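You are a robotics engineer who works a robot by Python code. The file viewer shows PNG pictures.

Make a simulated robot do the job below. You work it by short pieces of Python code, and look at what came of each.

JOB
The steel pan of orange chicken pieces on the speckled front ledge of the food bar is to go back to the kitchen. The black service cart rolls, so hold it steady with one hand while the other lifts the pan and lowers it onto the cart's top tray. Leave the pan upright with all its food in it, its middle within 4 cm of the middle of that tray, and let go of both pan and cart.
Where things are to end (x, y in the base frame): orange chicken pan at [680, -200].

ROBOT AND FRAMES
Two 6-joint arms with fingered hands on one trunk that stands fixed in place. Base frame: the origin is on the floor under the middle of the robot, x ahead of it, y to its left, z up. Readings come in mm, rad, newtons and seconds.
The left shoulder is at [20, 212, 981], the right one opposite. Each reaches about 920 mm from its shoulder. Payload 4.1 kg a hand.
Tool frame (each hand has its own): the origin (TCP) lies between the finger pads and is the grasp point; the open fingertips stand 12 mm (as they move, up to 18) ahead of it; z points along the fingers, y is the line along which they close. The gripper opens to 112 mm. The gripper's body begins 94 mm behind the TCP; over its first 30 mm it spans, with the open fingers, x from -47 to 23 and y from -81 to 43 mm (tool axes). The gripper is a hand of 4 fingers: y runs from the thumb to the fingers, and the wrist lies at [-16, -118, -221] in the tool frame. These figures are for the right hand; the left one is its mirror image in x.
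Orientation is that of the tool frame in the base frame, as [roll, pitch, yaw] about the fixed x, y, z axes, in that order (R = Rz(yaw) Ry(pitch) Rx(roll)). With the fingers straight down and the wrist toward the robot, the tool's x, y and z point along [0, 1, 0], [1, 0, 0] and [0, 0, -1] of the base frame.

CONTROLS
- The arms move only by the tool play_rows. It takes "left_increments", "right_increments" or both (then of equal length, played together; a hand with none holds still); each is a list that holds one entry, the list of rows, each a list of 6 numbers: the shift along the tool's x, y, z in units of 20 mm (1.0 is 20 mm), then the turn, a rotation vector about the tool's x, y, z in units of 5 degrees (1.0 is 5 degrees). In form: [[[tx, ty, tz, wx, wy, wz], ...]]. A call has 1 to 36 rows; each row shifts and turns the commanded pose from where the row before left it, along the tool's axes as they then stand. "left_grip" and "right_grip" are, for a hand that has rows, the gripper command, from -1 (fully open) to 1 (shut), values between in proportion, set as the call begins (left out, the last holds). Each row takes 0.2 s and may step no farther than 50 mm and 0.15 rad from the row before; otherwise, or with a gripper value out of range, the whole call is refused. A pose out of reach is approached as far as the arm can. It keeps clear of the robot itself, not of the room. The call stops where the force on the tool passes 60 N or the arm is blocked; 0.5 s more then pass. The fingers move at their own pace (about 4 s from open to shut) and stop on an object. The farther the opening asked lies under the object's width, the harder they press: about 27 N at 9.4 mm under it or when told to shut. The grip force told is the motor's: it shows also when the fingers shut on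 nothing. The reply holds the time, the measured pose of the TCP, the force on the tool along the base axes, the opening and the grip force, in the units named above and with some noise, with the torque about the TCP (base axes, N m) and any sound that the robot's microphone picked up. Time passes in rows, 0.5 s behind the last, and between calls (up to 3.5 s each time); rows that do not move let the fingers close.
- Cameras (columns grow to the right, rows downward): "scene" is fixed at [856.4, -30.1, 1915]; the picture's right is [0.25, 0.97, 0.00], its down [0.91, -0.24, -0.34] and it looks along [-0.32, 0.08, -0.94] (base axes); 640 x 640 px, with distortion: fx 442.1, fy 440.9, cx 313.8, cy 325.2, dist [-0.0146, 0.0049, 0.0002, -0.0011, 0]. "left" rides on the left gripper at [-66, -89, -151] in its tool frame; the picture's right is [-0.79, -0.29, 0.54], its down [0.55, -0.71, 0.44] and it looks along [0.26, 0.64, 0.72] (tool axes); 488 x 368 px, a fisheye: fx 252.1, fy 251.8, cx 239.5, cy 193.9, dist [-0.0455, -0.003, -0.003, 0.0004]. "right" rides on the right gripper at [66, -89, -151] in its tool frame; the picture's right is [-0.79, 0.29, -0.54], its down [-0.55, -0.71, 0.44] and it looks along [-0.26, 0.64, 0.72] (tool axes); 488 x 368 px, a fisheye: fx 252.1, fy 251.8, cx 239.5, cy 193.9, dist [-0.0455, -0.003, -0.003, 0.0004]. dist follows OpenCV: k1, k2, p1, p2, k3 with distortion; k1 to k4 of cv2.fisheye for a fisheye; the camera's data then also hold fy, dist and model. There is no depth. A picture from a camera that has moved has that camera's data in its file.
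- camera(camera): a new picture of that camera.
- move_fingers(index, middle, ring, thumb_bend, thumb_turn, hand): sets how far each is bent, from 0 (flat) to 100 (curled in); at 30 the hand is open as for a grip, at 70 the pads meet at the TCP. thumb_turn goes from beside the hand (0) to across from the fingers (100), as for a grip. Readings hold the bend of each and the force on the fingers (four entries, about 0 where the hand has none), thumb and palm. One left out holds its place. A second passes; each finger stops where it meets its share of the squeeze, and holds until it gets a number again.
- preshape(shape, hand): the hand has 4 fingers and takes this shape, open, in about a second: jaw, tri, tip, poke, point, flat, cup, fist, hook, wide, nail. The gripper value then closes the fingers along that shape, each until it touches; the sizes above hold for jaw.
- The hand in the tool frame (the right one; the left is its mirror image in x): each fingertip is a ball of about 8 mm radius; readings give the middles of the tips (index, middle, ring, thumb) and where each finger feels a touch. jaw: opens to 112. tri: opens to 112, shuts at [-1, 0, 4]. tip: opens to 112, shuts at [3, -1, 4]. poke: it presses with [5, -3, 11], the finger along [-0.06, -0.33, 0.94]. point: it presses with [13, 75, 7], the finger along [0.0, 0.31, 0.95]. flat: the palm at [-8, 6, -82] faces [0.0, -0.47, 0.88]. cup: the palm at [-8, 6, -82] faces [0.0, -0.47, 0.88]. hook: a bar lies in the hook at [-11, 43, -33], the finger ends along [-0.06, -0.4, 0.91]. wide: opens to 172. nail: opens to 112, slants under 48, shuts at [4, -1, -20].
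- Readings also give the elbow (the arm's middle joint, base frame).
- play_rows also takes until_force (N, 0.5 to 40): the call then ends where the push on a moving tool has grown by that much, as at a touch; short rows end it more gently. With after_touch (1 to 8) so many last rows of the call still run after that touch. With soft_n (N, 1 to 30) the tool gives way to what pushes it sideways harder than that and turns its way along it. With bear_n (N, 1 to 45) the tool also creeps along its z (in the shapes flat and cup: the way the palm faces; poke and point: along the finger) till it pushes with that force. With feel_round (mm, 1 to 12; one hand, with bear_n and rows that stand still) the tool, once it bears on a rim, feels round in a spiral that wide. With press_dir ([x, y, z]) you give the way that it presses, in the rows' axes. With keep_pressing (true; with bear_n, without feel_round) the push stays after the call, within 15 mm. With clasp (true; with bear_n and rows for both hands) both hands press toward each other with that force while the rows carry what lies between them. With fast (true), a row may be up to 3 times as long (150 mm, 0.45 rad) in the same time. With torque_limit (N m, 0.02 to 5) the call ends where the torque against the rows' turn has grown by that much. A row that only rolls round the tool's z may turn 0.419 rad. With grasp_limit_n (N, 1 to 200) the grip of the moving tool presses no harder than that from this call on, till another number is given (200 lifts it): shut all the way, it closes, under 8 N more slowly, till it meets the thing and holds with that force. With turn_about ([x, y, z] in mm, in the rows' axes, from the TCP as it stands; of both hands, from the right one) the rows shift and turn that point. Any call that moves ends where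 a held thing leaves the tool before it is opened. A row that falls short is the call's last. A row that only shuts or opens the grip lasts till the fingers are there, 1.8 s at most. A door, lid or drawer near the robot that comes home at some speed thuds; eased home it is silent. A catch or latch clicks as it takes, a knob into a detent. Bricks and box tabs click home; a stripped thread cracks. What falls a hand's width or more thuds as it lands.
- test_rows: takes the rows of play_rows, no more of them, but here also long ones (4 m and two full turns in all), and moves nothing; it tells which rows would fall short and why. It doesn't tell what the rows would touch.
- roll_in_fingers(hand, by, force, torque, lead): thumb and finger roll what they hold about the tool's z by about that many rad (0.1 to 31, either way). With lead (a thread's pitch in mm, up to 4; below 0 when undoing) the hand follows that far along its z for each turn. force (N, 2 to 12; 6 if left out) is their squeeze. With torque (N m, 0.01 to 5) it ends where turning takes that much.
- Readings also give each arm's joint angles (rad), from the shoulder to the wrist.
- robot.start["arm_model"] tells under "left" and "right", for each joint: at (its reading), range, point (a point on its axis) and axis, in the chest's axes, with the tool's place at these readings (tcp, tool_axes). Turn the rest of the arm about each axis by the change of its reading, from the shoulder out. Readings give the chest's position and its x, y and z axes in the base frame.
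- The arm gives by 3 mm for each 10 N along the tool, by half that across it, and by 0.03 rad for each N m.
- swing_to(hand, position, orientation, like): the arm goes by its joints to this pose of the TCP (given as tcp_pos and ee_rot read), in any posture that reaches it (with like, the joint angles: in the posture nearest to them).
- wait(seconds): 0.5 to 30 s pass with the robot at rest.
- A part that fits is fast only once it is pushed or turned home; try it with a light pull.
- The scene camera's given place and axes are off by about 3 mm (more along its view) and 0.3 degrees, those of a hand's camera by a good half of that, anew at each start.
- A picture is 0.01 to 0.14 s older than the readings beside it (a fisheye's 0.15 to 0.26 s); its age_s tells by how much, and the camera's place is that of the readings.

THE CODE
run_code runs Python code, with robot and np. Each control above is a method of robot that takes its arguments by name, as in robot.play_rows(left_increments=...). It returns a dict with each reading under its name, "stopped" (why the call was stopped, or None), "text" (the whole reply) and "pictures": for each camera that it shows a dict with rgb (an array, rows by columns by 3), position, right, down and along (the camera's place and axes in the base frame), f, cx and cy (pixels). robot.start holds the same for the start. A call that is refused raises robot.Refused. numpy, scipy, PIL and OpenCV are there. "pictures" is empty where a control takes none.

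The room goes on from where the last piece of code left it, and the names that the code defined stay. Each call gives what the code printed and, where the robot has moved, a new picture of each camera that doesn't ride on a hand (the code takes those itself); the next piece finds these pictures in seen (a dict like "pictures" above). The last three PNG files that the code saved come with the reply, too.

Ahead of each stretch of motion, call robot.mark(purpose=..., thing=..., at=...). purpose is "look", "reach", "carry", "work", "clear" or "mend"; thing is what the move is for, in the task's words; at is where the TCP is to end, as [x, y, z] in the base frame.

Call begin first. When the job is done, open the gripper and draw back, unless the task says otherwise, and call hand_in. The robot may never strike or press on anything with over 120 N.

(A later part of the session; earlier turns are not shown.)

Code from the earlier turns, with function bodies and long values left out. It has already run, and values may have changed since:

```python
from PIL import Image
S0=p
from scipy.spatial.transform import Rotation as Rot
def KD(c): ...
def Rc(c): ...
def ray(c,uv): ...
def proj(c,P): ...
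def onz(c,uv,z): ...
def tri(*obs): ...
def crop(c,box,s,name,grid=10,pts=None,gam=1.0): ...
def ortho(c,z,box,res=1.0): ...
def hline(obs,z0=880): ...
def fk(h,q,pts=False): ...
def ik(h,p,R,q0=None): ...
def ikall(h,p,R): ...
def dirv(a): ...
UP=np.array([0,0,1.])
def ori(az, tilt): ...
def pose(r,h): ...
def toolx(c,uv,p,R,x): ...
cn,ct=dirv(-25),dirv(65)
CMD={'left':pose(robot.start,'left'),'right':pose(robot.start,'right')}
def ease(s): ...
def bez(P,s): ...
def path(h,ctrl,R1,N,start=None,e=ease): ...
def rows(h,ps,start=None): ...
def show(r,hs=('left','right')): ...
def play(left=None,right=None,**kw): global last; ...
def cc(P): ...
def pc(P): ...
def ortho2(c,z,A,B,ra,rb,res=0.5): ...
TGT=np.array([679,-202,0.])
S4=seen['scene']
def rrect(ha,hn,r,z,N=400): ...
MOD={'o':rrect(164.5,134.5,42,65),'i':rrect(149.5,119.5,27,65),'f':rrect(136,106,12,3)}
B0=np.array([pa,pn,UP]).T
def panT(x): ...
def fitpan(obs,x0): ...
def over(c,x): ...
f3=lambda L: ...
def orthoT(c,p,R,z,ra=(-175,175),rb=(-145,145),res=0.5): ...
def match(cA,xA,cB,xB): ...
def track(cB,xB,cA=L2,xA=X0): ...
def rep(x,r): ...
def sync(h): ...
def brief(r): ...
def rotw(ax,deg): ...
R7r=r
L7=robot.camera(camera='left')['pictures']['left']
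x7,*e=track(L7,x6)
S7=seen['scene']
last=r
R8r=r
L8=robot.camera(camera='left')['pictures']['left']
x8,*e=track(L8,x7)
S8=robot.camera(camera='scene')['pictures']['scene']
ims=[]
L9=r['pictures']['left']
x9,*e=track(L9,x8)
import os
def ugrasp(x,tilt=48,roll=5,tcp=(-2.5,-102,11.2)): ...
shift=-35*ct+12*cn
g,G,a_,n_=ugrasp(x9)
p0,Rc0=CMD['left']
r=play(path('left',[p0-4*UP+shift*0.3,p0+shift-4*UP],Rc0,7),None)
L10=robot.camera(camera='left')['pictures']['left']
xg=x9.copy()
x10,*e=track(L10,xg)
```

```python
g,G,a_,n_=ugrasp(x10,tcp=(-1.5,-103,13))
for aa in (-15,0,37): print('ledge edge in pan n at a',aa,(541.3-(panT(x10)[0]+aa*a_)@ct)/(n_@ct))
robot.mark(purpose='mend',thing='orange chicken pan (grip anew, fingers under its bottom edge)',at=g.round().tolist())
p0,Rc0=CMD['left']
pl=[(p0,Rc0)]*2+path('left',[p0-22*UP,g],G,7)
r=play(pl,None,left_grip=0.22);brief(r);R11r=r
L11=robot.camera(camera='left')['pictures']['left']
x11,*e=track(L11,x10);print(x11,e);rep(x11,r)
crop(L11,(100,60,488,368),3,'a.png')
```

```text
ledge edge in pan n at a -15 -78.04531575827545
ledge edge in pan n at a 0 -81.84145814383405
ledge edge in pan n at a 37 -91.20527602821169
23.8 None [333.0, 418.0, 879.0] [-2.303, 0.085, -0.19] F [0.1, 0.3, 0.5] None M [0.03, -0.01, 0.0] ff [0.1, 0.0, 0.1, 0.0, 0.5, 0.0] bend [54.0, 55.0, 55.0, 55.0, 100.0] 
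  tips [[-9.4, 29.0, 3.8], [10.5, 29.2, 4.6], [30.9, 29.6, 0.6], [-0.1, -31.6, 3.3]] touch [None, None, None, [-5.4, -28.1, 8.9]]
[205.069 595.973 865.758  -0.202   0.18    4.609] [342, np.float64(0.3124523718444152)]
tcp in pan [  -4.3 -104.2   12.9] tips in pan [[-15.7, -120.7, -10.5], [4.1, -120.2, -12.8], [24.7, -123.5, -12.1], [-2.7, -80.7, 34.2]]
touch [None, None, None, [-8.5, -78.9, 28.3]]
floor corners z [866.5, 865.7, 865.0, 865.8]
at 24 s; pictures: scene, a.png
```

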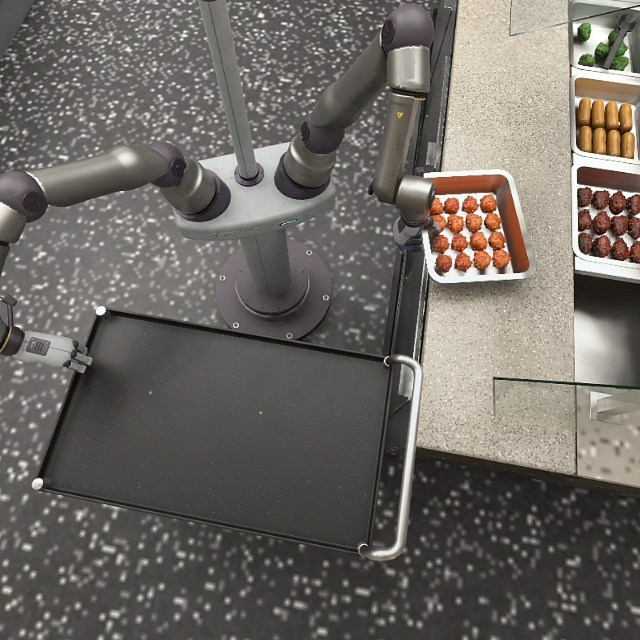

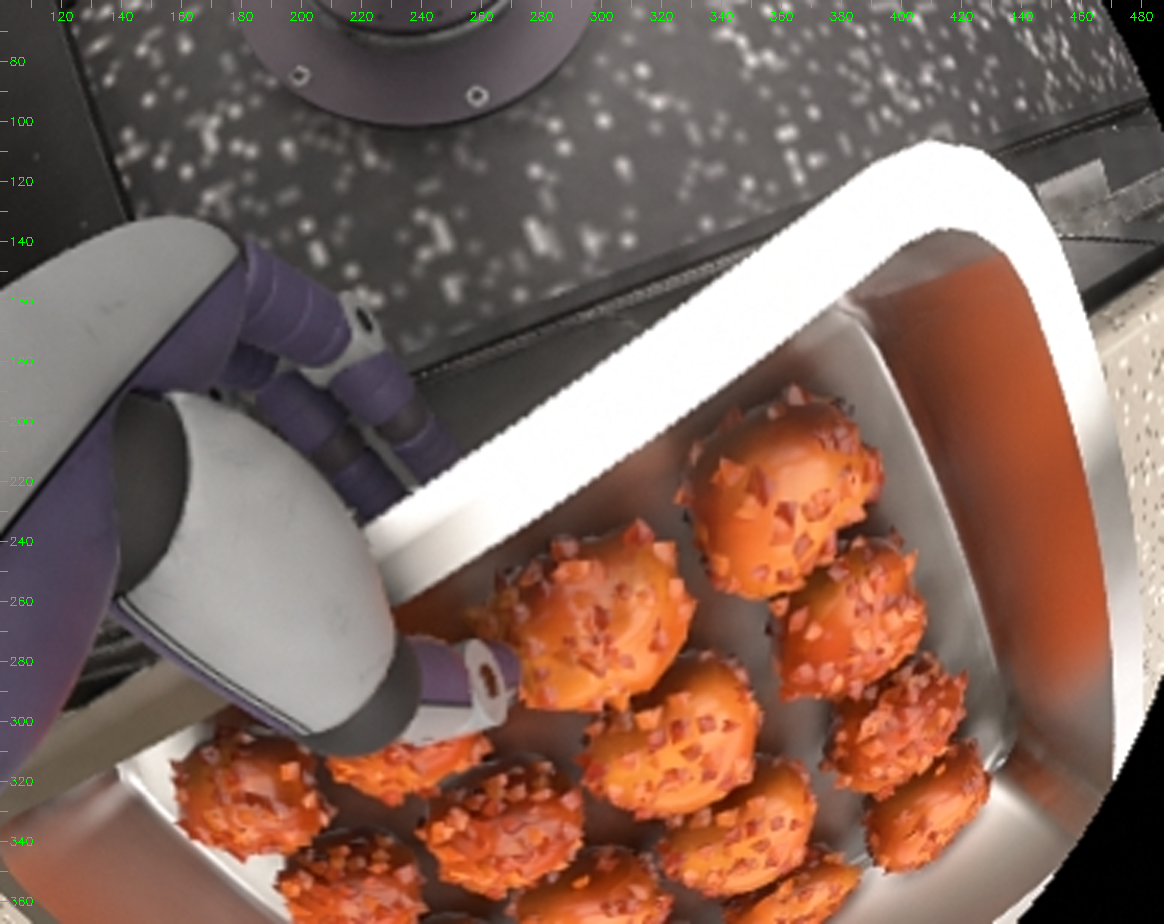

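```python
g2=g+3*G[:,2]+2.5*a_
pl=path('left',[g2],G,3)
r=play(pl+[pl[-1]]*7,None,left_grip=1);brief(r);R12r=r;print(r['left_gripper_force'],r['left_grip_width'])
L12=robot.camera(camera='left')['pictures']['left']
x12,*e=track(L12,x11);print(x12,e);rep(x12,r)
crop(L12,(100,60,488,368),3,'a.png')
```

```text
27.0 None [335.5, 416.7, 877.1] [-2.332, 0.085, -0.19] F [-3.0, -1.2, -0.2] [-3.04, -1.6, 0.01] M [-0.94, 0.16, -0.02] ff [14.8, 6.9, 5.5, 0.0, 25.2, 0.1] bend [65.0, 67.0, 66.0, 63.0, 100.0] 
  tips [[-6.7, 15.5, 3.8], [10.7, 13.6, 3.1], [29.9, 13.2, -0.3], [0.5, -7.4, -2.1]] touch [[-8.3, 13.4, -1.8], [10.8, 11.2, -2.2], [29.8, 10.7, -5.5], [-1.3, -28.5, -53.8]]
26.9 18.5
[208.013 593.602 868.099   1.646  -0.627   3.603] [276, np.float64(0.3718582073938421)]
tcp in pan [  -2.4 -102.1   12. ] tips in pan [[-10.3, -110.6, -0.9], [7.2, -109.5, -0.8], [26.6, -111.3, 0.1], [-1.3, -98.3, 18.6]]
touch [[-11.3, -113.1, 4.6], [7.9, -111.5, 4.6], [27.1, -113.2, 5.5], [2.2, -119.7, 70.1]]
floor corners z [863.7, 866.6, 872.5, 869.6]
at 27 s; pictures: scene, a.png
```

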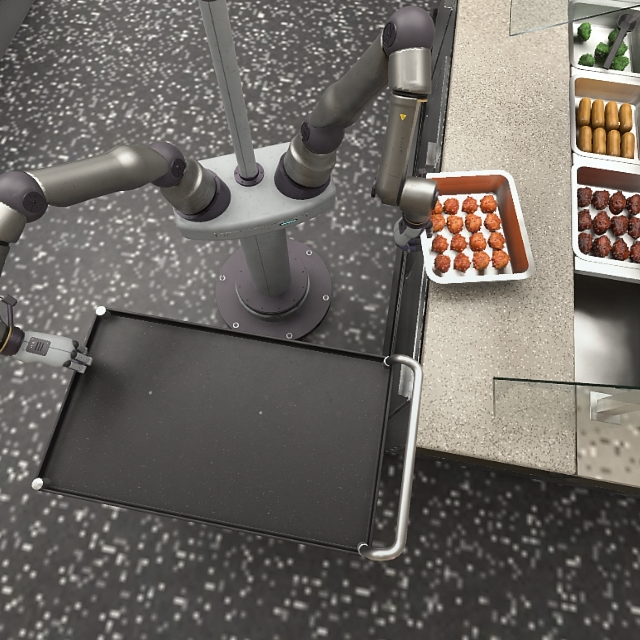

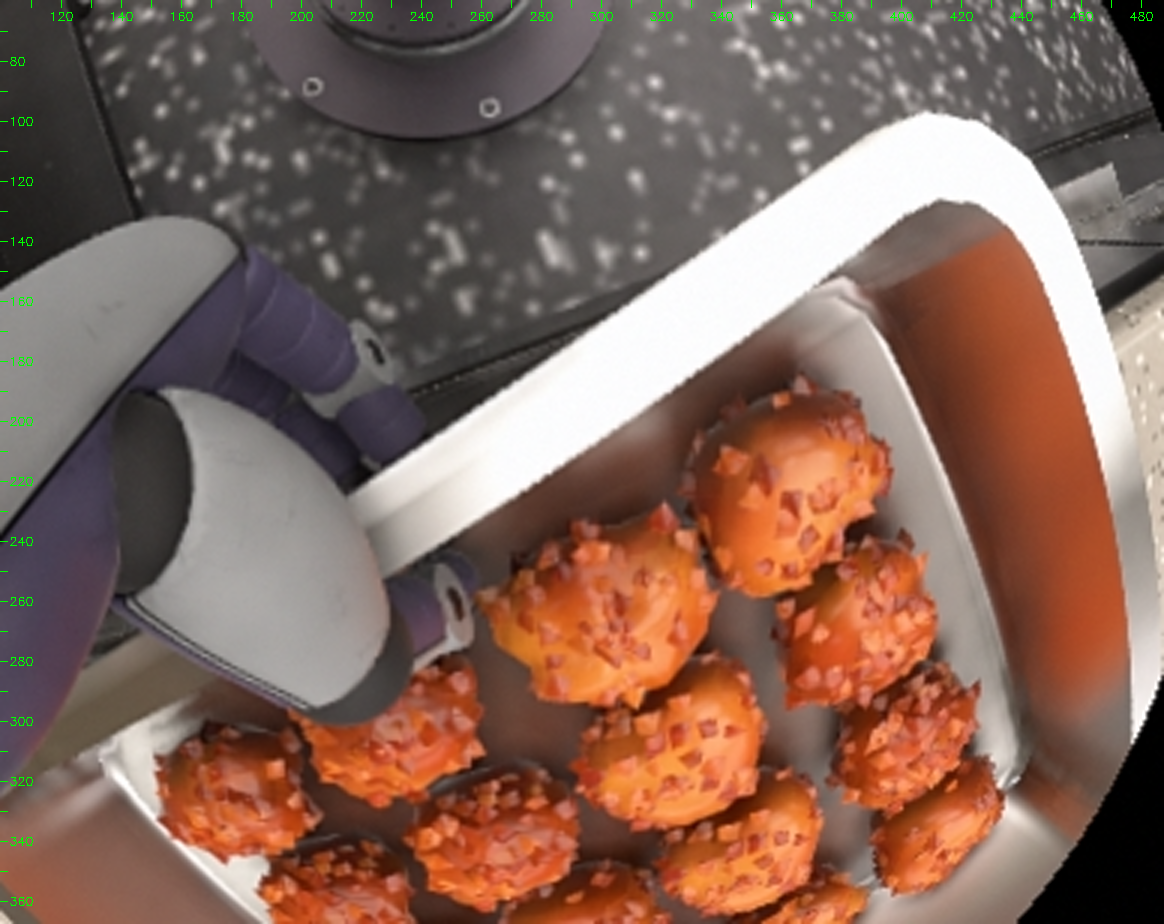

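```python
robot.mark(purpose='carry',thing='orange chicken pan',at=(TGT-102*cn+880*UP).round().tolist())
p0,Rc0=CMD['left']
pl=path('left',[p0+20*UP],rotw(a_,1)@Rc0,7)
r=play(pl+[pl[-1]]*2,None);brief(r);R13r=r;print(r['left_gripper_force'],r['left_grip_width'])
L13=robot.camera(camera='left')['pictures']['left']
xg=x12.copy();xg[2]+=18
x13,*e=track(L13,xg);print(x13,e);rep(x13,r)
crop(L13,(100,60,488,368),3,'a.png')
```

```text
29.0 None [337.5, 418.5, 896.4] [-2.291, 0.086, -0.19] F [0.0, 0.0, -11.9] [0.11, 0.09, -11.16] M [-1.09, 0.31, -0.01] ff [17.3, 8.3, 7.7, 0.0, 27.0, 0.1] bend [65.0, 66.0, 66.0, 63.0, 100.0] 
  tips [[-7.0, 16.8, 3.7], [10.7, 13.6, 3.1], [29.9, 13.7, 0.0], [0.0, -9.7, -1.0]] touch [[-7.9, 13.2, -2.2], [11.2, 11.9, -2.2], [29.3, 12.0, -4.9], [-0.7, -27.9, -53.4]]
27.1 18.8
[213.964 595.089 891.06    2.887  -0.107   1.738] [298, np.float64(0.3628461511373189)]
tcp in pan [  -3.6 -101.2   10.5] tips in pan [[-11.5, -110.6, -3.5], [6.3, -108.0, -2.4], [25.6, -109.4, -2.0], [-3.2, -95.1, 18.1]]
touch [[-11.7, -112.3, 3.3], [7.3, -110.5, 2.5], [25.6, -111.7, 2.6], [1.7, -119.8, 67.5]]
floor corners z [885.6, 886.1, 896.5, 896.0]
at 29 s; pictures: scene, a.png
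```

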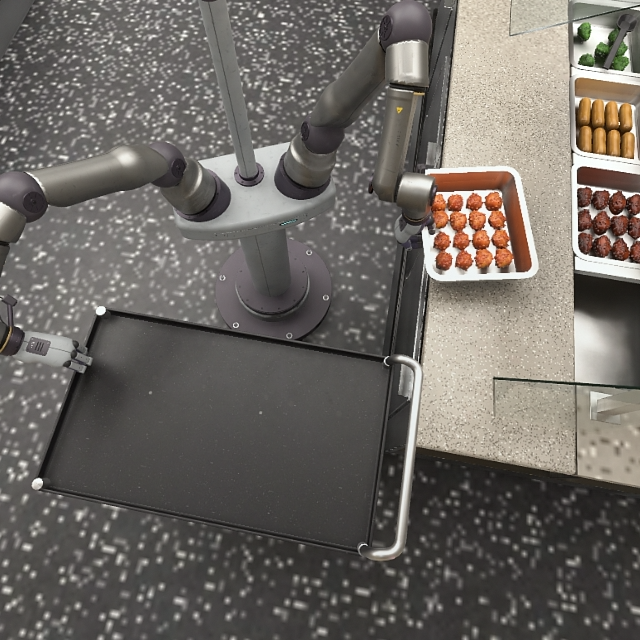

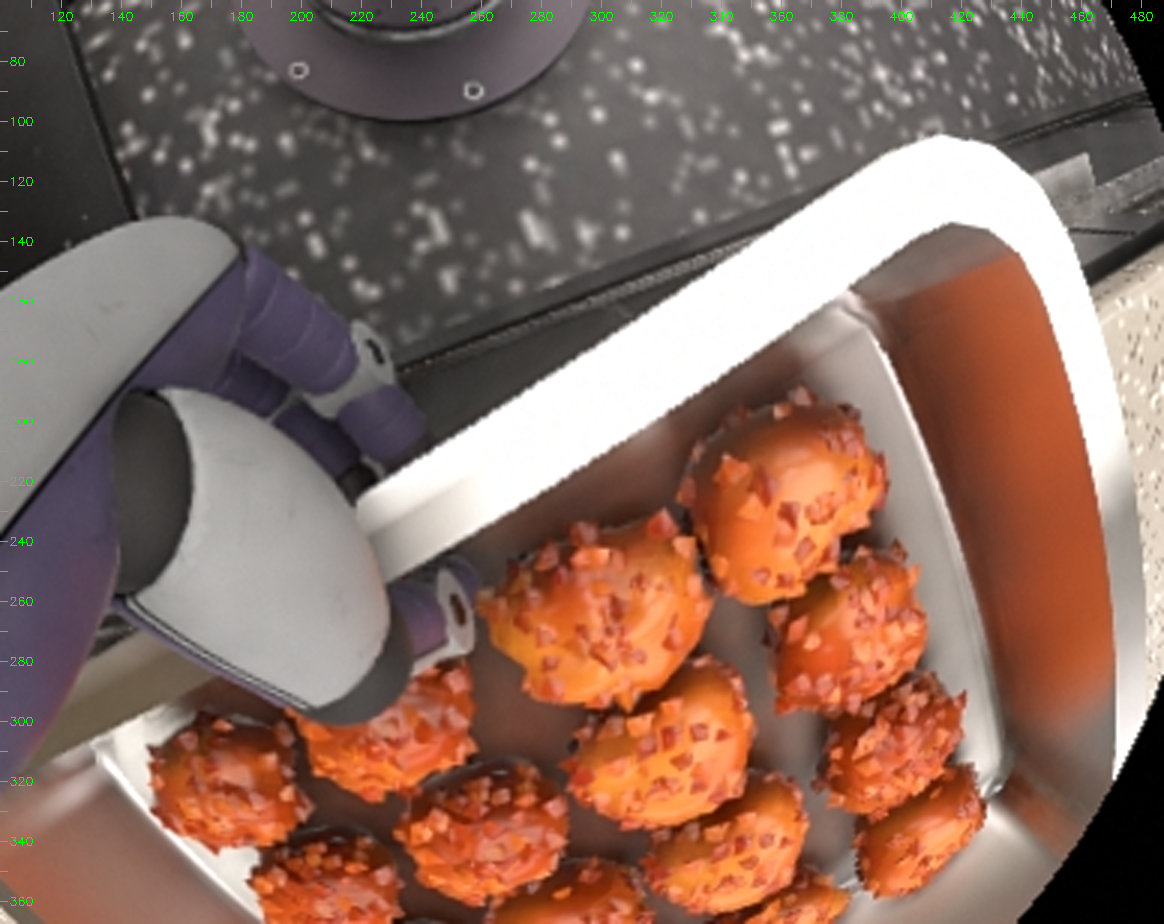

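```python
def inhand(x,r): p,R=panT(x);pt,Rt=pose(r,'left');return Rt.T@(p-pt),Rt.T@R
def guess(r,ih):
    pt,Rt=pose(r,'left');return np.r_[B0.T@(pt+Rt@ih[0]),Rot.from_matrix(B0.T@Rt@ih[1]).as_euler('xyz',degrees=True)]
IH=inhand(x13,R13r)
p0,Rc0=CMD['left']
pl=path('left',[p0+50*UP,p0+75*UP+8*cn],rotw(a_,-1.5)@Rc0,7)
r=play(pl,None);brief(r);R14r=r
L14=robot.camera(camera='left')['pictures']['left']
x14,*e=track(L14,guess(r,IH));print(x14,e,guess(r,IH));rep(x14,r)
IH=inhand(x14,r)
# carry plan
def handfor(c,az,tilt):
    Rp=np.array([dirv(az-90),dirv(az),UP]).T@rotw([1,0,0],tilt); Rt=Rp@IH[1].T
    return c-Rt@IH[0],Rt
pe,Re=handfor(TGT+900*UP,-25,0)
p0,Rc0=CMD['left']
carry=path('left',[p0+[75,-80,70],np.r_[pe[:2]+[-25,60],1065],pe],Re,30)
q=r['left_joint angles']
for p,R in carry[1::2]:
    q,e=ik('left',p,R,q); c=p+R@IH[0]; O=c+MOD['o']@(R@IH[1]).T
    print(p.round(),c.round(),q.round(2),round(e,1),'glass',np.linalg.norm(O[:,:2]-[774,303],axis=1).min().round(),'tmax',(O@ct).max().round(),'nmax',(O@cn).max().round())
print(robot.test_rows(left_increments=rows('left',carry))['text'])
```

```text
31.0 None [345.3, 413.3, 973.2] [-2.309, 0.085, -0.19] F [-0.3, -0.4, -11.2] None M [-1.07, 0.34, 0.03] ff [17.6, 8.6, 8.5, 0.1, 27.8, 0.0] bend [65.0, 67.0, 66.0, 63.0, 100.0] 
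  tips [[-7.0, 16.8, 3.7], [10.7, 13.6, 3.1], [29.9, 13.7, 0.0], [-0.3, -8.6, -1.5]] touch [[-8.6, 13.0, -1.7], [11.0, 11.5, -2.7], [29.3, 11.6, -6.1], [-0.6, -29.1, -52.5]]
[221.783 593.378 964.196   1.669  -0.638   1.561] [232, np.float64(0.35539826010762)] [222.729 592.053 966.053   1.864  -0.215   1.829]
tcp in pan [  -2.2 -102.5   12. ] tips in pan [[-10.1, -111.9, -1.9], [7.6, -109.2, -0.9], [27.0, -110.5, -0.7], [-2.0, -97.6, 19.2]]
touch [[-11.0, -113.2, 4.7], [8.6, -111.9, 4.6], [27.2, -113.5, 5.1], [3.7, -119.8, 69.2]]
floor corners z [959.7, 962.7, 968.7, 965.7]
[348. 413. 976.] [377. 512. 966.] [-0.07  0.11  0.    2.11 -0.62  1.1  -1.38] 0.0 glass 274.0 tmax 775.0 nmax 304.0
[356. 402. 983.] [392. 499. 973.] [-0.11  0.11  0.    2.1  -0.61  1.12 -1.41] 0.0 glass 261.0 tmax 763.0 nmax 318.0
[370. 381. 993.] [415. 473. 984.] [-0.18  0.12  0.    2.07 -0.6   1.15 -1.46] 0.0 glass 233.0 tmax 739.0 nmax 341.0
[ 390.  346. 1005.] [445. 432. 995.] [-0.28  0.15  0.    2.03 -0.58  1.18 -1.52] 0.0 glass 183.0 tmax 726.0 nmax 395.0
[ 414.  296. 1016.] [ 481.  373. 1006.] [-0.39  0.21  0.    1.97 -0.56  1.21 -1.57] 0.0 glass 111.0 tmax 703.0 nmax 463.0
[ 441.  232. 1024.] [ 521.  297. 1013.] [-0.51  0.3   0.    1.88 -0.53  1.23 -1.64] 0.0 glass 70.0 tmax 665.0 nmax 537.0
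[ 470.  160. 1027.] [ 560.  210. 1016.] [-0.61  0.43  0.    1.75 -0.51  1.25 -1.73] 0.0 glass 98.0 tmax 614.0 nmax 613.0
[ 499.   85. 1024.] [ 596.  119. 1013.] [-0.7   0.57  0.    1.58 -0.49  1.27 -1.85] 0.0 glass 98.0 tmax 552.0 nmax 683.0
[ 525.   14. 1014.] [ 626.   30. 1003.] [-0.75  0.72  0.    1.4  -0.47  1.29 -1.99] 0.0 glass 115.0 tmax 487.0 nmax 743.0
[547. -47. 998.] [650. -47. 987.] [-0.79  0.86  0.    1.22 -0.45  1.31 -2.14] 0.0 glass 187.0 tmax 424.0 nmax 788.0
[564. -95. 977.] [ 666. -110.  966.] [-0.81  0.99  0.    1.07 -0.44  1.32 -2.29] 0.0 glass 259.0 tmax 368.0 nmax 817.0
[ 576. -127.  954.] [ 674. -154.  942.] [-0.81  1.08  0.    0.97 -0.43  1.3  -2.42] 0.0 glass 303.0 tmax 324.0 nmax 832.0
[ 583. -145.  933.] [ 678. -183.  921.] [-0.81  1.13  0.    0.93 -0.42  1.27 -2.51] 0.0 glass 325.0 tmax 293.0 nmax 836.0
[ 586. -154.  918.] [ 679. -197.  906.] [-0.8   1.15  0.    0.93 -0.42  1.24 -2.57] 0.0 glass 333.0 tmax 275.0 nmax 836.0
[ 587. -157.  912.] [ 679. -202.  900.] [-0.8   1.16  0.    0.94 -0.42  1.22 -2.59] 0.0 glass 335.0 tmax 268.0 nmax 835.0
every row is in reach
left fingertips at the last pose, as now bent (base frame): [[582.0, -147.0, 898.0], [576.0, -164.0, 899.0], [567.0, -180.0, 899.0], [592.0, -159.0, 919.0]]
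at 31 s; pictures: scene
```

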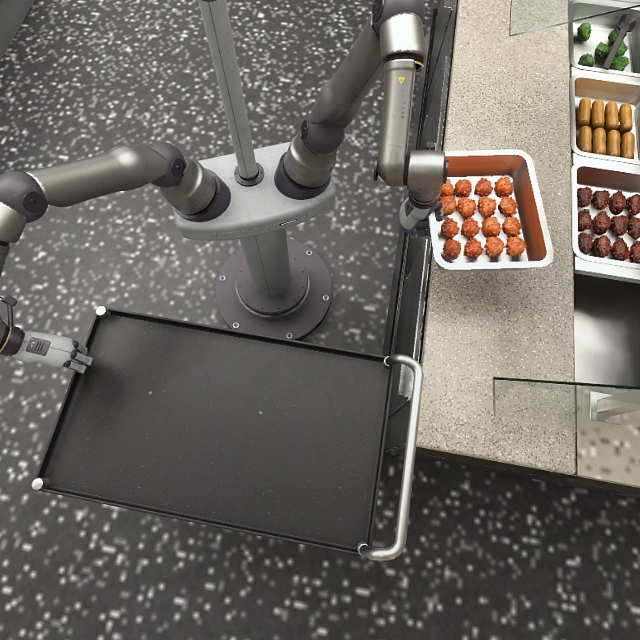

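```python
pe,Re=handfor(TGT+890*UP,-25,-1)
carry=path('left',[p0+[45,-90,65],np.r_[pe[:2]+[-40,55],1065],pe],Re,30)
robot.mark(purpose='carry',thing='orange chicken pan',at=(pe-25*UP).round().tolist())
r=play(carry,None);brief(r);R15r=r;print(r['right_finger forces'],r['right_wrist_force'])
L15=robot.camera(camera='left')['pictures']['left']
x15,*e=track(L15,guess(r,IH));print(x15,e,guess(r,IH),panT(x15)[0]);rep(x15,r)
crop(L15,(0,0,488,368),2,'a.png')
R15=robot.camera(camera='right')['pictures']['right'];crop(R15,(170,0,400,170),5,'b.png')
```

```text
38.4 None [586.9, -156.7, 903.0] [-2.357, 0.103, -1.96] F [0.4, 0.1, -11.2] None M [0.69, 0.88, 0.04] ff [18.1, 8.9, 7.1, 0.0, 27.9, 0.0] bend [65.0, 66.0, 64.0, 63.0, 100.0] 
  tips [[-7.0, 16.8, 3.7], [11.0, 14.4, 3.0], [30.0, 16.8, -1.3], [1.3, -8.3, -1.2]] touch [[-8.6, 14.1, -2.1], [11.1, 12.0, -4.3], [29.8, 18.0, -10.2], [-0.7, -29.4, -53.0]]
[15.2, 4.7, 5.9, 0.0, 25.5, 0.0] [0.0, 0.8, 0.3]
[ 705.414  -31.267  883.      -0.49     3.121 -106.363] [11, np.float64(0.40897088890324085)] [707.897 -13.284 888.974  -1.118   0.253 -99.585] [ 671.402 -218.643  883.   ]
tcp in pan [  -9.1 -104.6   18.6] tips in pan [[-15.1, -115.1, 4.5], [2.5, -110.9, 5.8], [22.1, -112.4, 6.3], [-8.3, -99.4, 25.3]]
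touch [[-16.0, -117.4, 10.6], [3.5, -114.2, 12.7], [23.3, -119.4, 11.7], [-4.3, -120.7, 76.9]]
floor corners z [891.1, 876.7, 874.9, 889.3]
at 38 s; pictures: scene, a.png, b.png
```

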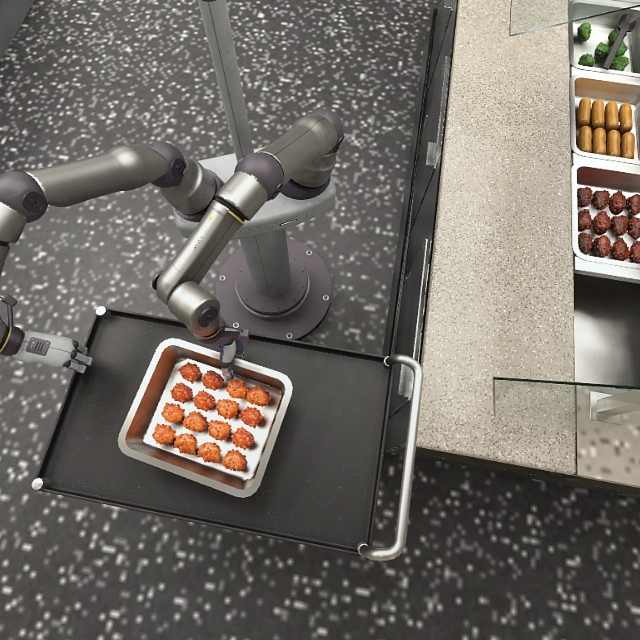

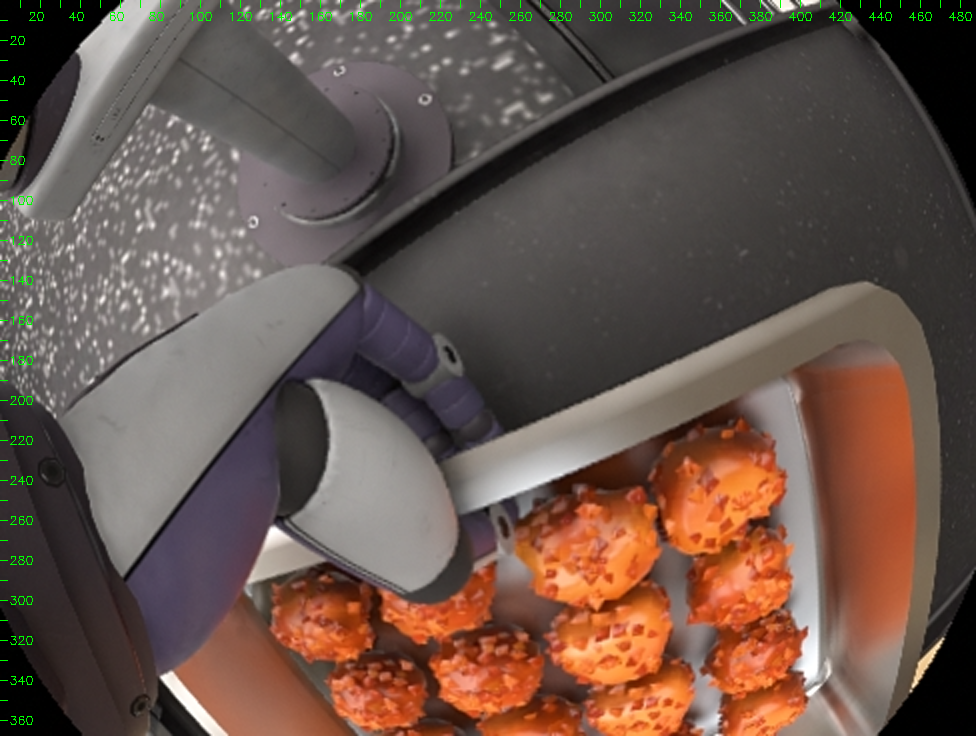

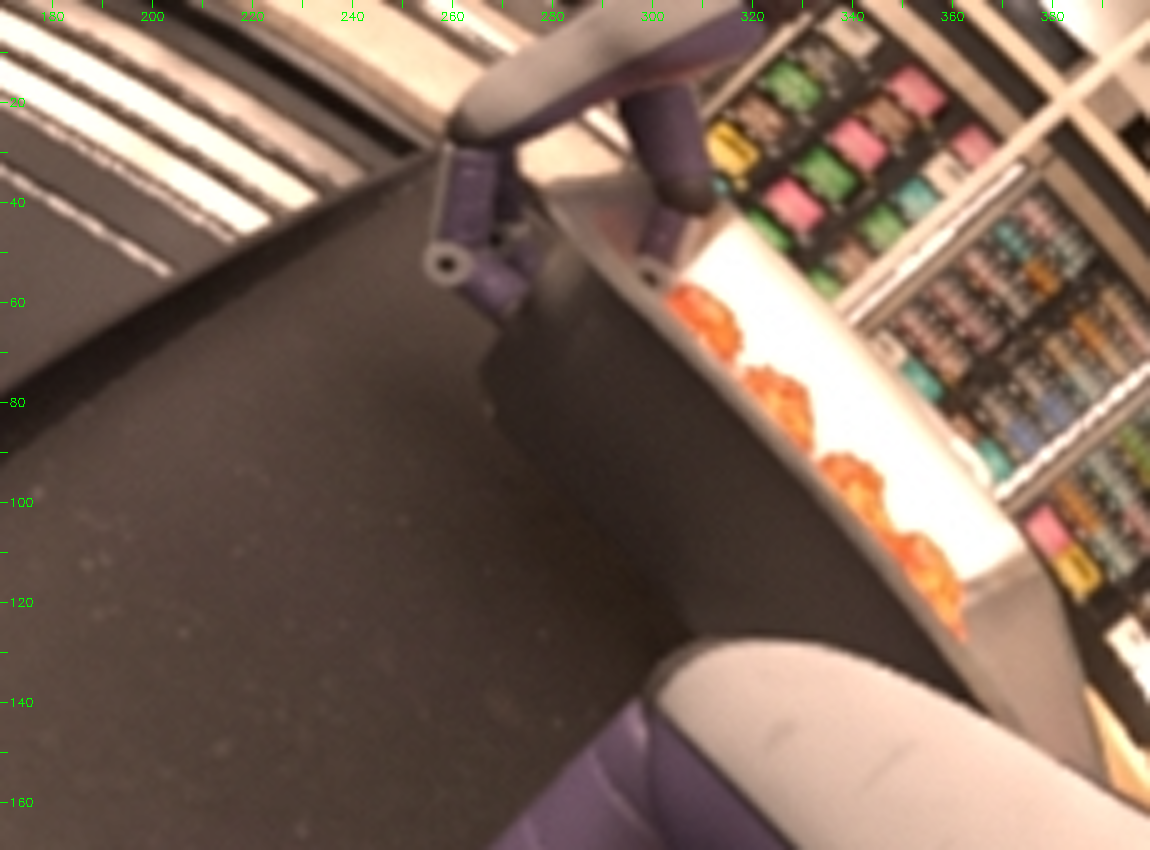

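```python
S15=seen['scene']
x15,*e=track(L15,x15);print(x15,e)
x15b,*e=track(L15,x15,cA=L14,xA=x14);print(x15b,e)
for x in (x15,x15b):
    p,R=panT(x);print(p,'az',np.degrees(np.arctan2(R[1,1],R[0,1])),'slopes a,n',np.degrees(R[2,:2]));rep(x,R15r)
Image.fromarray(np.vstack([ortho2(S15,z,-ct,cn,(-520,320),(460,940),1.0) for z in (884,958)])).save('a.png')
Image.fromarray(np.hstack([orthoT(L14,*panT(x14),65)[0],orthoT(L15,*panT(x15b),65)[0]])).save('b.png')
```

```text
[ 702.378  -30.95   884.966   -2.067    1.808 -107.774] [12, np.float64(0.5498174814037213)]
[ 698.996  -30.308  887.23    -3.25     1.658 -108.497] [16, np.float64(0.30989153566099503)]
[ 668.561 -217.527  884.966] az -33.20828233705077 slopes a,n [-1.808 -2.066]
tcp in pan [  -6.6 -102.2   14.2] tips in pan [[-12.7, -112.4, -0.1], [4.8, -107.8, 0.9], [24.4, -108.9, 0.9], [-5.8, -97.2, 20.9]]
touch [[-13.4, -115.0, 5.9], [6.1, -111.3, 7.7], [26.0, -116.0, 6.1], [-0.1, -119.6, 71.8]]
floor corners z [892.8, 884.5, 877.1, 885.4]
[ 665.475 -216.004  887.23 ] az -33.90307725422106 slopes a,n [-1.658 -3.247]
tcp in pan [ -5.7 -99.   10. ] tips in pan [[-11.7, -109.0, -4.4], [5.8, -104.2, -3.3], [25.4, -105.0, -3.4], [-5.0, -94.1, 16.9]]
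touch [[-12.4, -111.7, 1.5], [7.1, -107.8, 3.3], [27.1, -112.2, 1.7], [1.2, -117.5, 67.3]]
floor corners z [896.9, 889.2, 877.6, 885.2]
at 38 s; pictures: a.png, b.png
```

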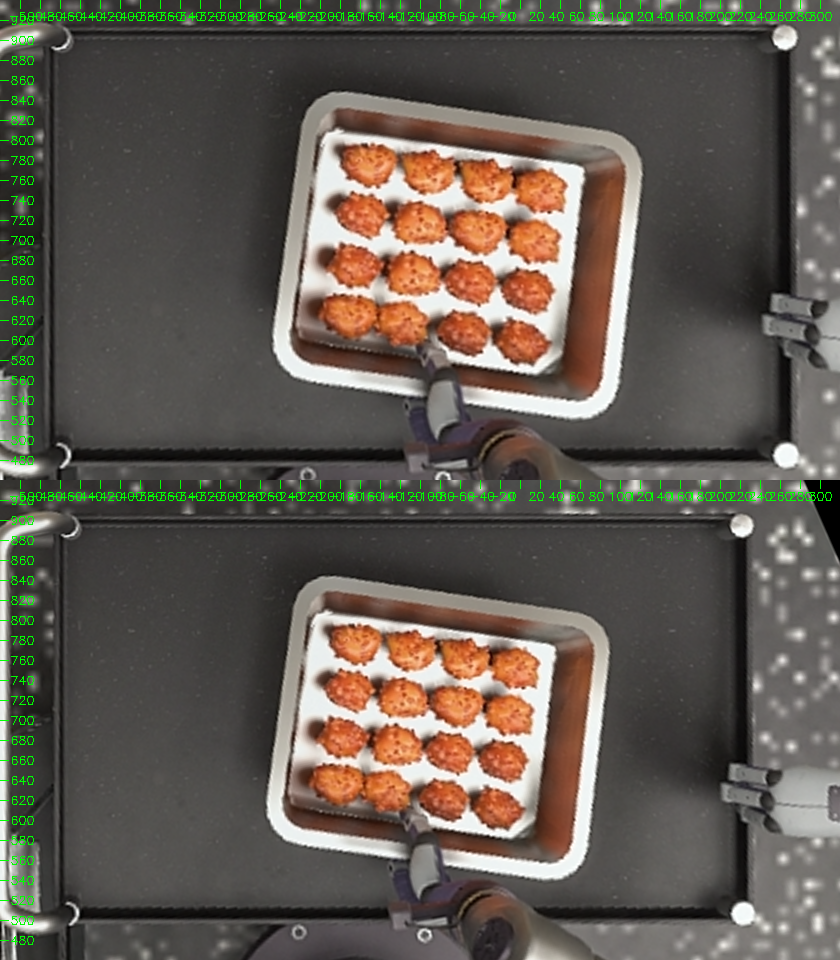

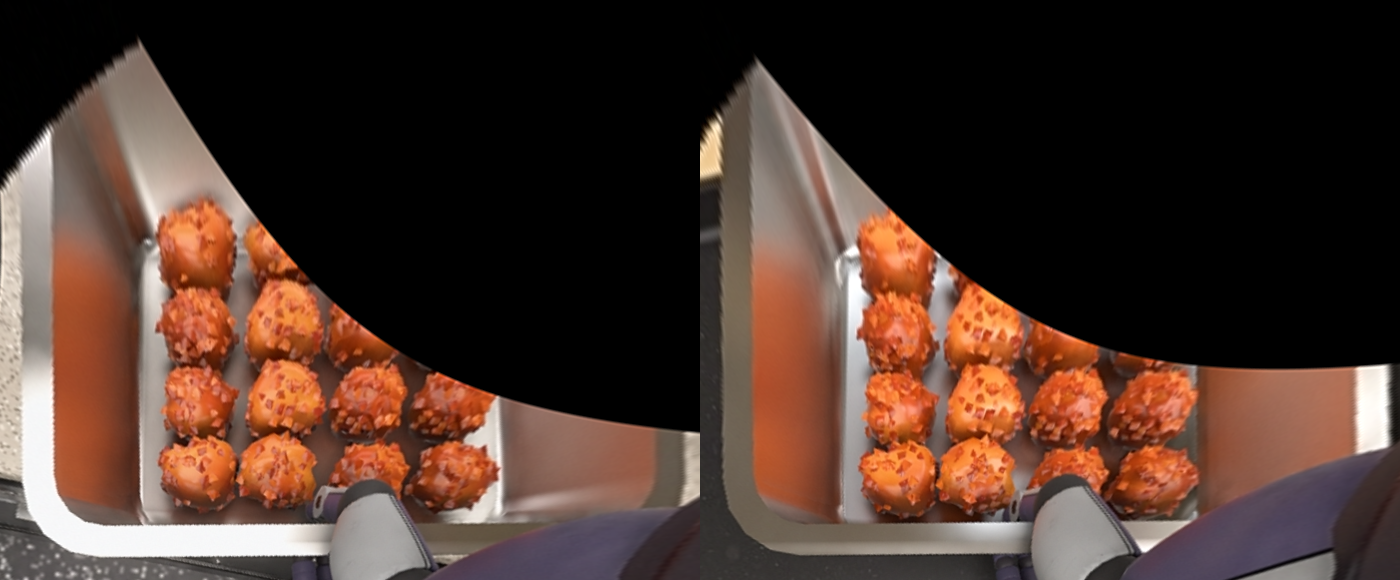

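```python
p0,Rc0=CMD['left']
Rset=rotw(-ct,-2.5)@rotw(cn,-1.7)@rotw(UP,7.5)@Rc0
pset=np.r_[p0[:2]+[2,1.5],873]
pl=path('left',[pset+9*UP],Rset,7,e=lambda s:0.75*ease(s)+0.25*s*s)+[(pset+k*UP,Rset) for k in (7,5,3,1.5,0)]
print(ik('left',pset,Rset,last['left_joint angles']))
r=play(pl,None,until_force=4);brief(r);R16r=r;print(r['right_finger forces'],r['right_wrist_force'])
L16=robot.camera(camera='left')['pictures']['left']
IH=inhand(x15,R15r)
x16,*e=track(L16,guess(r,IH),cA=L15,xA=x15);p,R=panT(x16);print(e,p,'az',np.degrees(np.arctan2(R[1,1],R[0,1])),'slopes a,n',np.degrees(R[2,:2]));rep(x16,r)
R16=robot.camera(camera='right')['pictures']['right'];crop(R16,(170,0,400,170),5,'b.png',gam=0.6)
```

```text
(array([-0.774,  1.28 ,  0.   ,  0.775, -0.374,  1.313, -2.513]), 8.067613576093962e-12)
41.0 None [589.1, -156.1, 874.1] [-2.392, 0.075, -1.832] F [-1.0, -0.4, -10.2] None M [0.45, 0.57, 0.04] ff [16.9, 9.9, 6.5, 0.0, 24.3, 0.1] bend [65.0, 67.0, 65.0, 63.0, 100.0] 
  tips [[-6.3, 14.6, 4.2], [10.9, 14.2, 3.1], [30.2, 16.6, -2.1], [1.3, -8.3, -1.2]] touch [[-8.0, 12.9, -2.5], [11.0, 13.8, -4.0], [30.2, 17.0, -10.3], [-2.6, -29.0, -54.4]]
[15.0, 4.2, 5.3, 0.0, 23.7, 0.1] [-0.2, 0.3, 0.2]
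[459, np.float64(0.19297238929203786)] [ 676.656 -205.344  852.514] az -26.082133818450924 slopes a,n [-0.103 -3.602]
tcp in pan [  -5.8 -101.4   15.2] tips in pan [[-11.4, -109.7, 2.2], [5.6, -106.8, 2.2], [25.7, -108.3, 2.8], [-5.0, -96.4, 22.0]]
touch [[-11.9, -113.6, 8.1], [7.0, -111.5, 7.3], [27.3, -114.4, 8.2], [-1.0, -120.3, 73.8]]
floor corners z [859.2, 858.8, 845.8, 846.3]
at 41 s; pictures: scene, b.png
```

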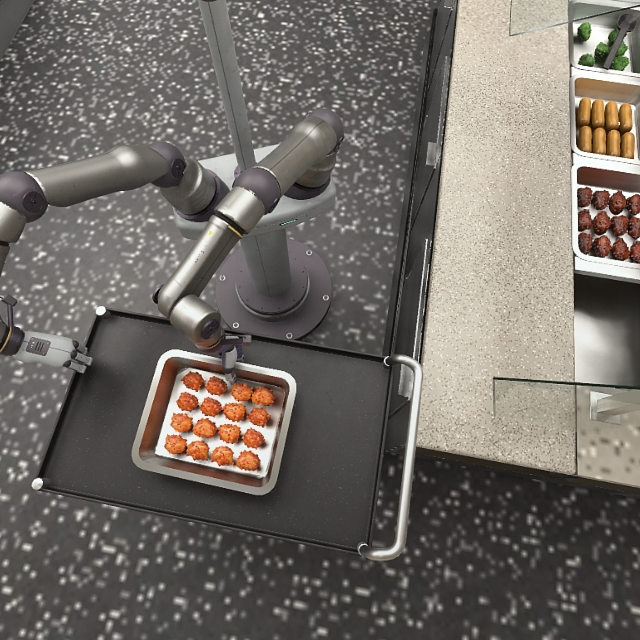

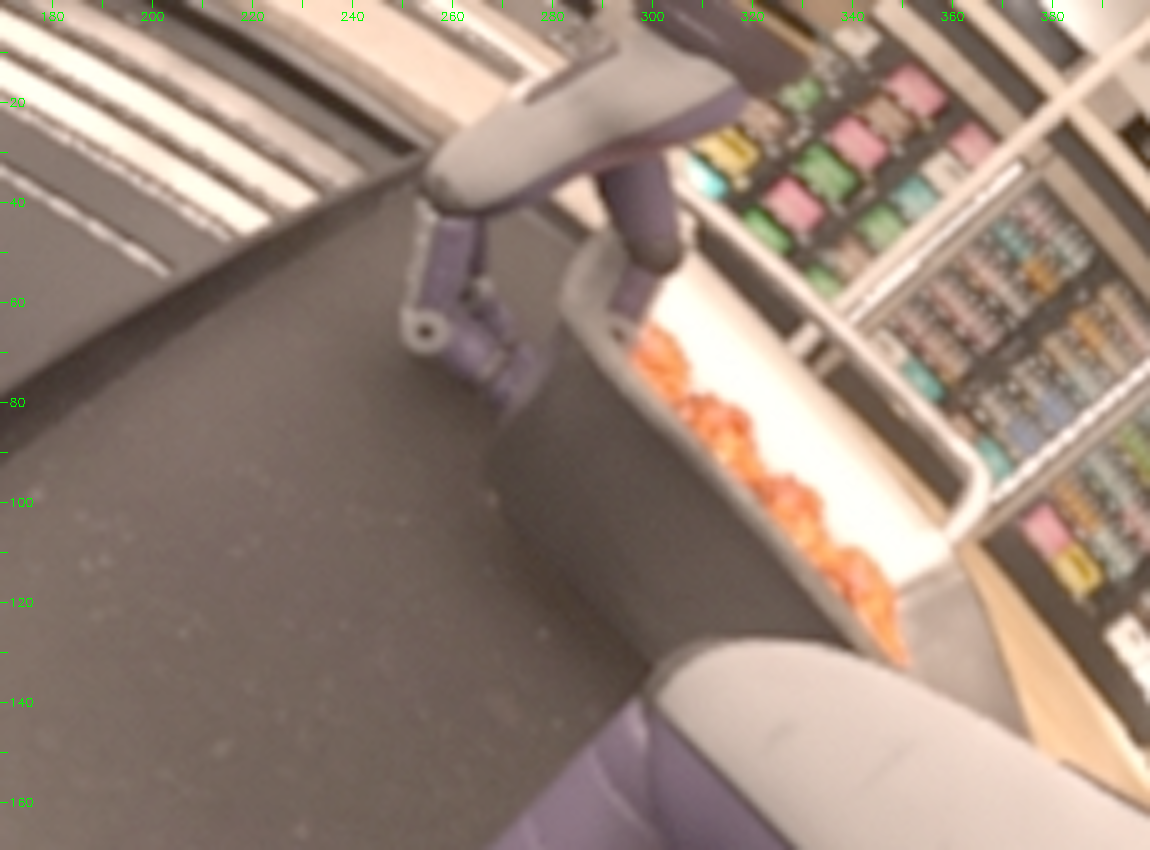

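```python
p0,Rc0=CMD['left']; nn=dirv(-20)
robot.mark(purpose='clear',thing='orange chicken pan',at=(p0-8*nn+16*UP).round().tolist())
pl=[(p0,Rc0)]+[(p0+min(1.9*k,16)*UP-8*(k/9)**1.5*nn,Rc0) for k in range(1,10)]
r=play(pl,None,left_grip=-0.1);brief(r);R17r=r;print(r['right_finger forces'],r['right_wrist_force'],[l for l in r['text'].split('\n') if not l.startswith(('left','right','chest'))])
L17=robot.camera(camera='left')['pictures']['left']
x17,*e=track(L17,x16,cA=L16,xA=x16);p,R=panT(x17);print(e,p,'az',np.degrees(np.arctan2(R[1,1],R[0,1])),'slopes a,n',np.degrees(R[2,:2]));rep(x17,r)
R17=robot.camera(camera='right')['pictures']['right'];crop(R17,(170,0,400,170),5,'b.png',gam=0.6);crop(L17,(0,0,488,368),2,'a.png')
```

```text
44.7 None [581.5, -155.4, 891.7] [-2.401, 0.073, -1.829] F [-0.4, -0.5, 2.1] None M [-0.11, 0.05, 0.04] ff [0.2, 0.1, 2.2, 0.1, 0.0, 0.0] bend [48.0, 47.0, 43.0, 48.0, 100.0] 
  tips [[-10.3, 37.8, 4.2], [11.3, 39.4, 4.4], [31.9, 46.7, 0.0], [-0.3, -39.0, 3.2]] touch [None, None, [37.1, 48.7, 8.4], None]
[14.9, 4.1, 4.9, 0.1, 24.1, 0.1] [0.4, 0.0, 0.3] ['time: 44.7']
[95, np.float64(0.5724709581795082)] [ 680.045 -210.155  844.264] az -25.91086342303785 slopes a,n [0.299 2.156]
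tcp in pan [  -5.9 -110.7   51.7] tips in pan [[-13.4, -138.7, 25.0], [7.9, -135.7, 21.9], [29.5, -140.1, 18.8], [-10.3, -79.2, 74.4]]
touch [None, None, [33.2, -135.4, 10.7], None]
floor corners z [839.7, 841.1, 848.8, 847.5]
at 45 s; pictures: scene, b.png, a.png
```

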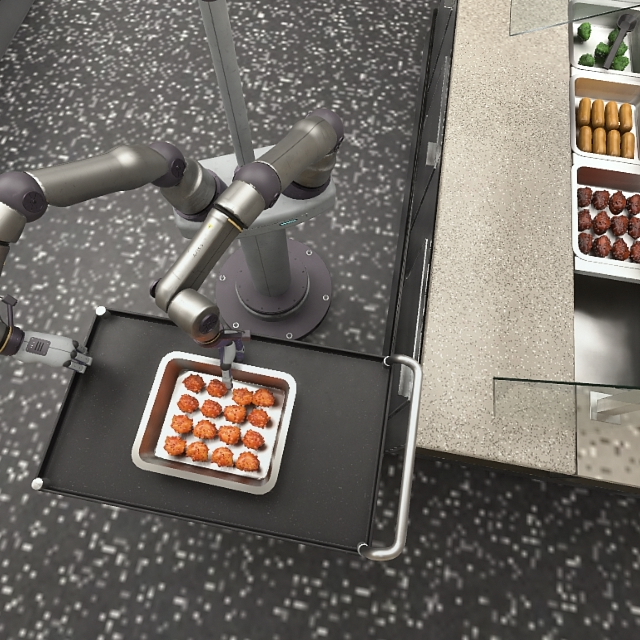

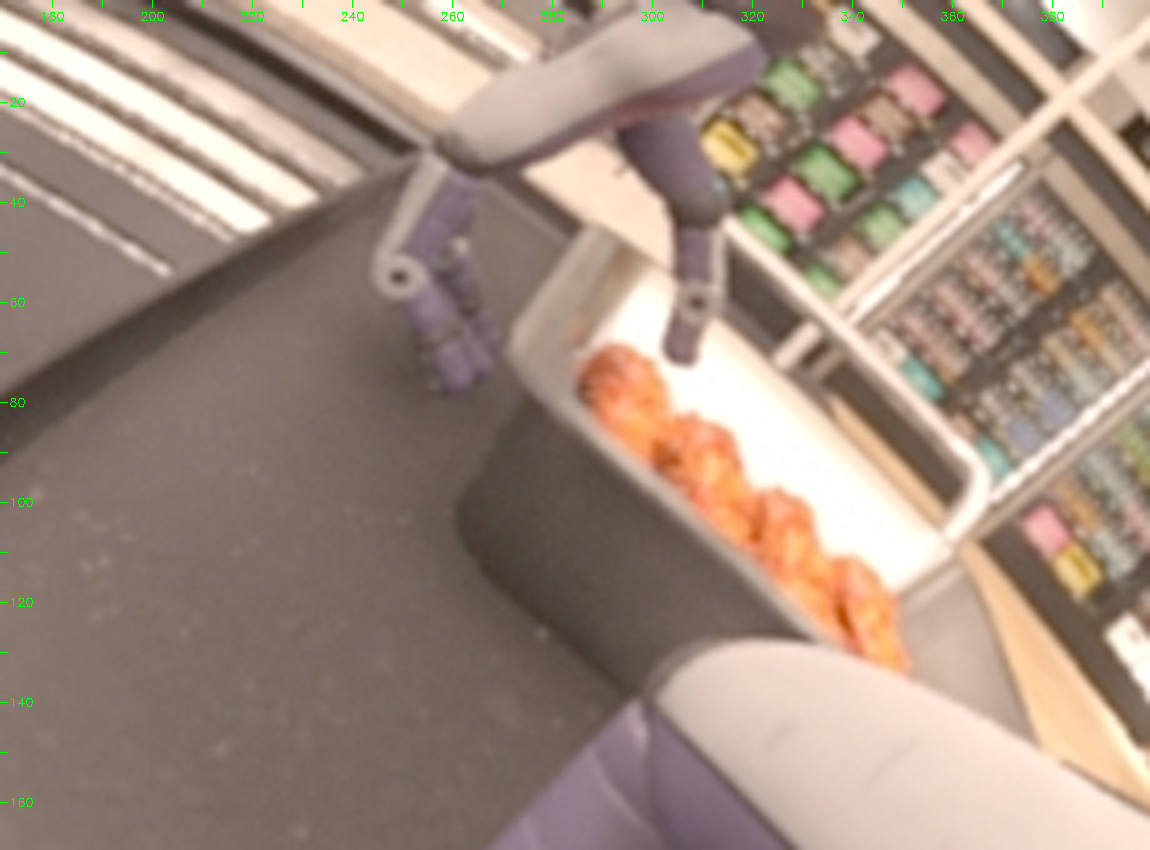

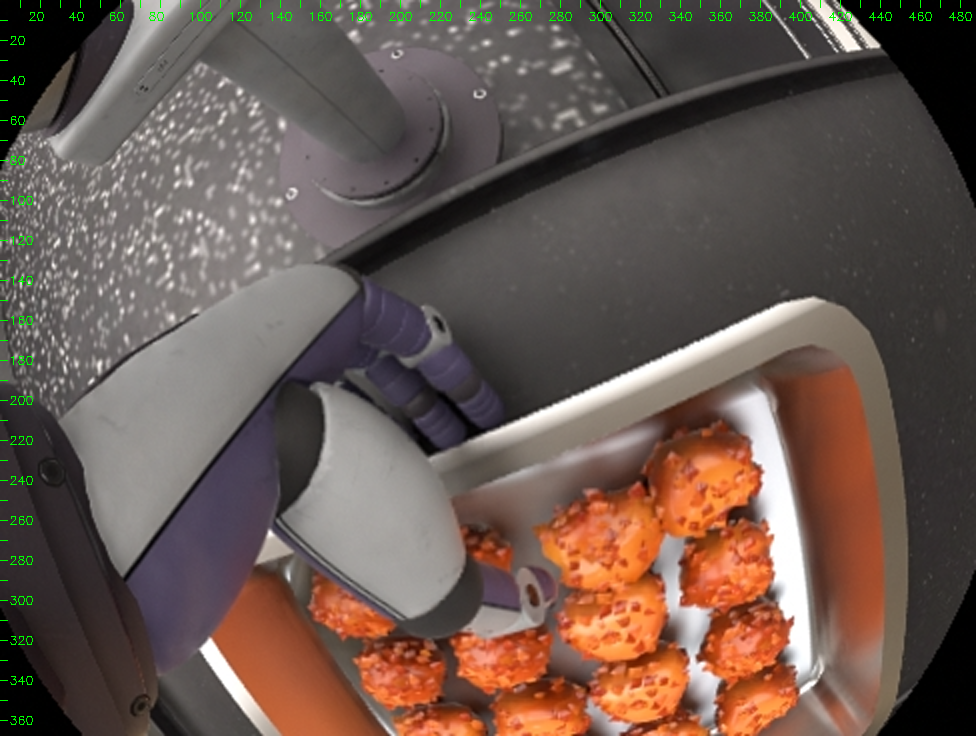

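```python
p0,Rc0=CMD['left']; le=p0-120*nn+160*UP
pl=path('left',[p0-60*nn+55*UP,le],Rc0,12,e=lambda s:0.8*ease(s)+0.2*s*(2-s))
q0,Rq0=CMD['right']
pr=[(q0,Rq0)]*3+path('right',[q0+80*UP,q0+150*UP-35*cn],Rq0,9)
robot.mark(purpose='clear',thing='orange chicken pan and black service cart',at=le.round().tolist())
r=play(pl,pr,left_grip=-1,right_grip=-1);show(r)
SF=robot.camera(camera='scene')['pictures']['scene']
Image.fromarray(np.vstack([ortho2(c,z,-ct,cn,(-520,320),(460,940),1.0) for c,z in ((S0,884),(SF,884),(SF,921))])).save('a.png')
RF=robot.camera(camera='right')['pictures']['right'];crop(RF,(0,0,488,368),2,'b.png')
```

```text
t 48.1 stopped None
left_tcp_pos: [469.2, -112.9, 1050.4]
left_ee_rot: [-2.402, 0.075, -1.832]
left_wrist_force: [0.3, 0.2, -0.1]
left_wrist_torque: [0.0, 0.0, 0.0]
left_grip_width: 106.7
left_gripper_force: 0.0
left_shape: jaw
left_bend: [30.0, 30.0, 30.0, 33.0, 97.0]
left_finger forces: [0.0, 0.1, 0.0, 0.0, 0.0, 0.0]
left_fingertips: [[-12.1, 62.3, 4.2], [10.5, 64.5, 4.3], [34.3, 64.2, -0.2], [-0.1, -64.5, 1.4]]
left_joint angles: [-0.948, 0.787, 0.0, 1.199, -0.325, 1.426, -2.388]
left_elbow: [188.0, 69.6, 1283.4]
right_tcp_pos: [410.3, -492.2, 1017.7]
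right_ee_rot: [3.059, 0.001, 2.709]
right_wrist_force: [-0.7, -1.0, 0.2]
right_wrist_torque: [-0.03, -0.02, -0.01]
right_grip_width: 107.4
right_gripper_force: 0.0
right_shape: jaw
right_bend: [30.0, 30.0, 31.0, 33.0, 97.0]
right_finger forces: [0.0, 0.0, 0.0, 0.0, 0.1, 0.0]
right_fingertips: [[11.8, 63.2, 3.6], [-11.1, 64.8, 5.8], [-34.2, 62.7, -0.2], [-0.6, -64.9, 2.0]]
right_joint angles: [0.586, 0.401, 0.0, 1.044, 0.428, 1.623, -1.74]
right_elbow: [169.0, -418.9, 1255.9]
left joints allow a turn about the tool's z of: [1.222, -1.745]
right joints allow a turn about the tool's z of: [1.222, -0.524]
at 48 s; pictures: scene, a.png, b.png
```

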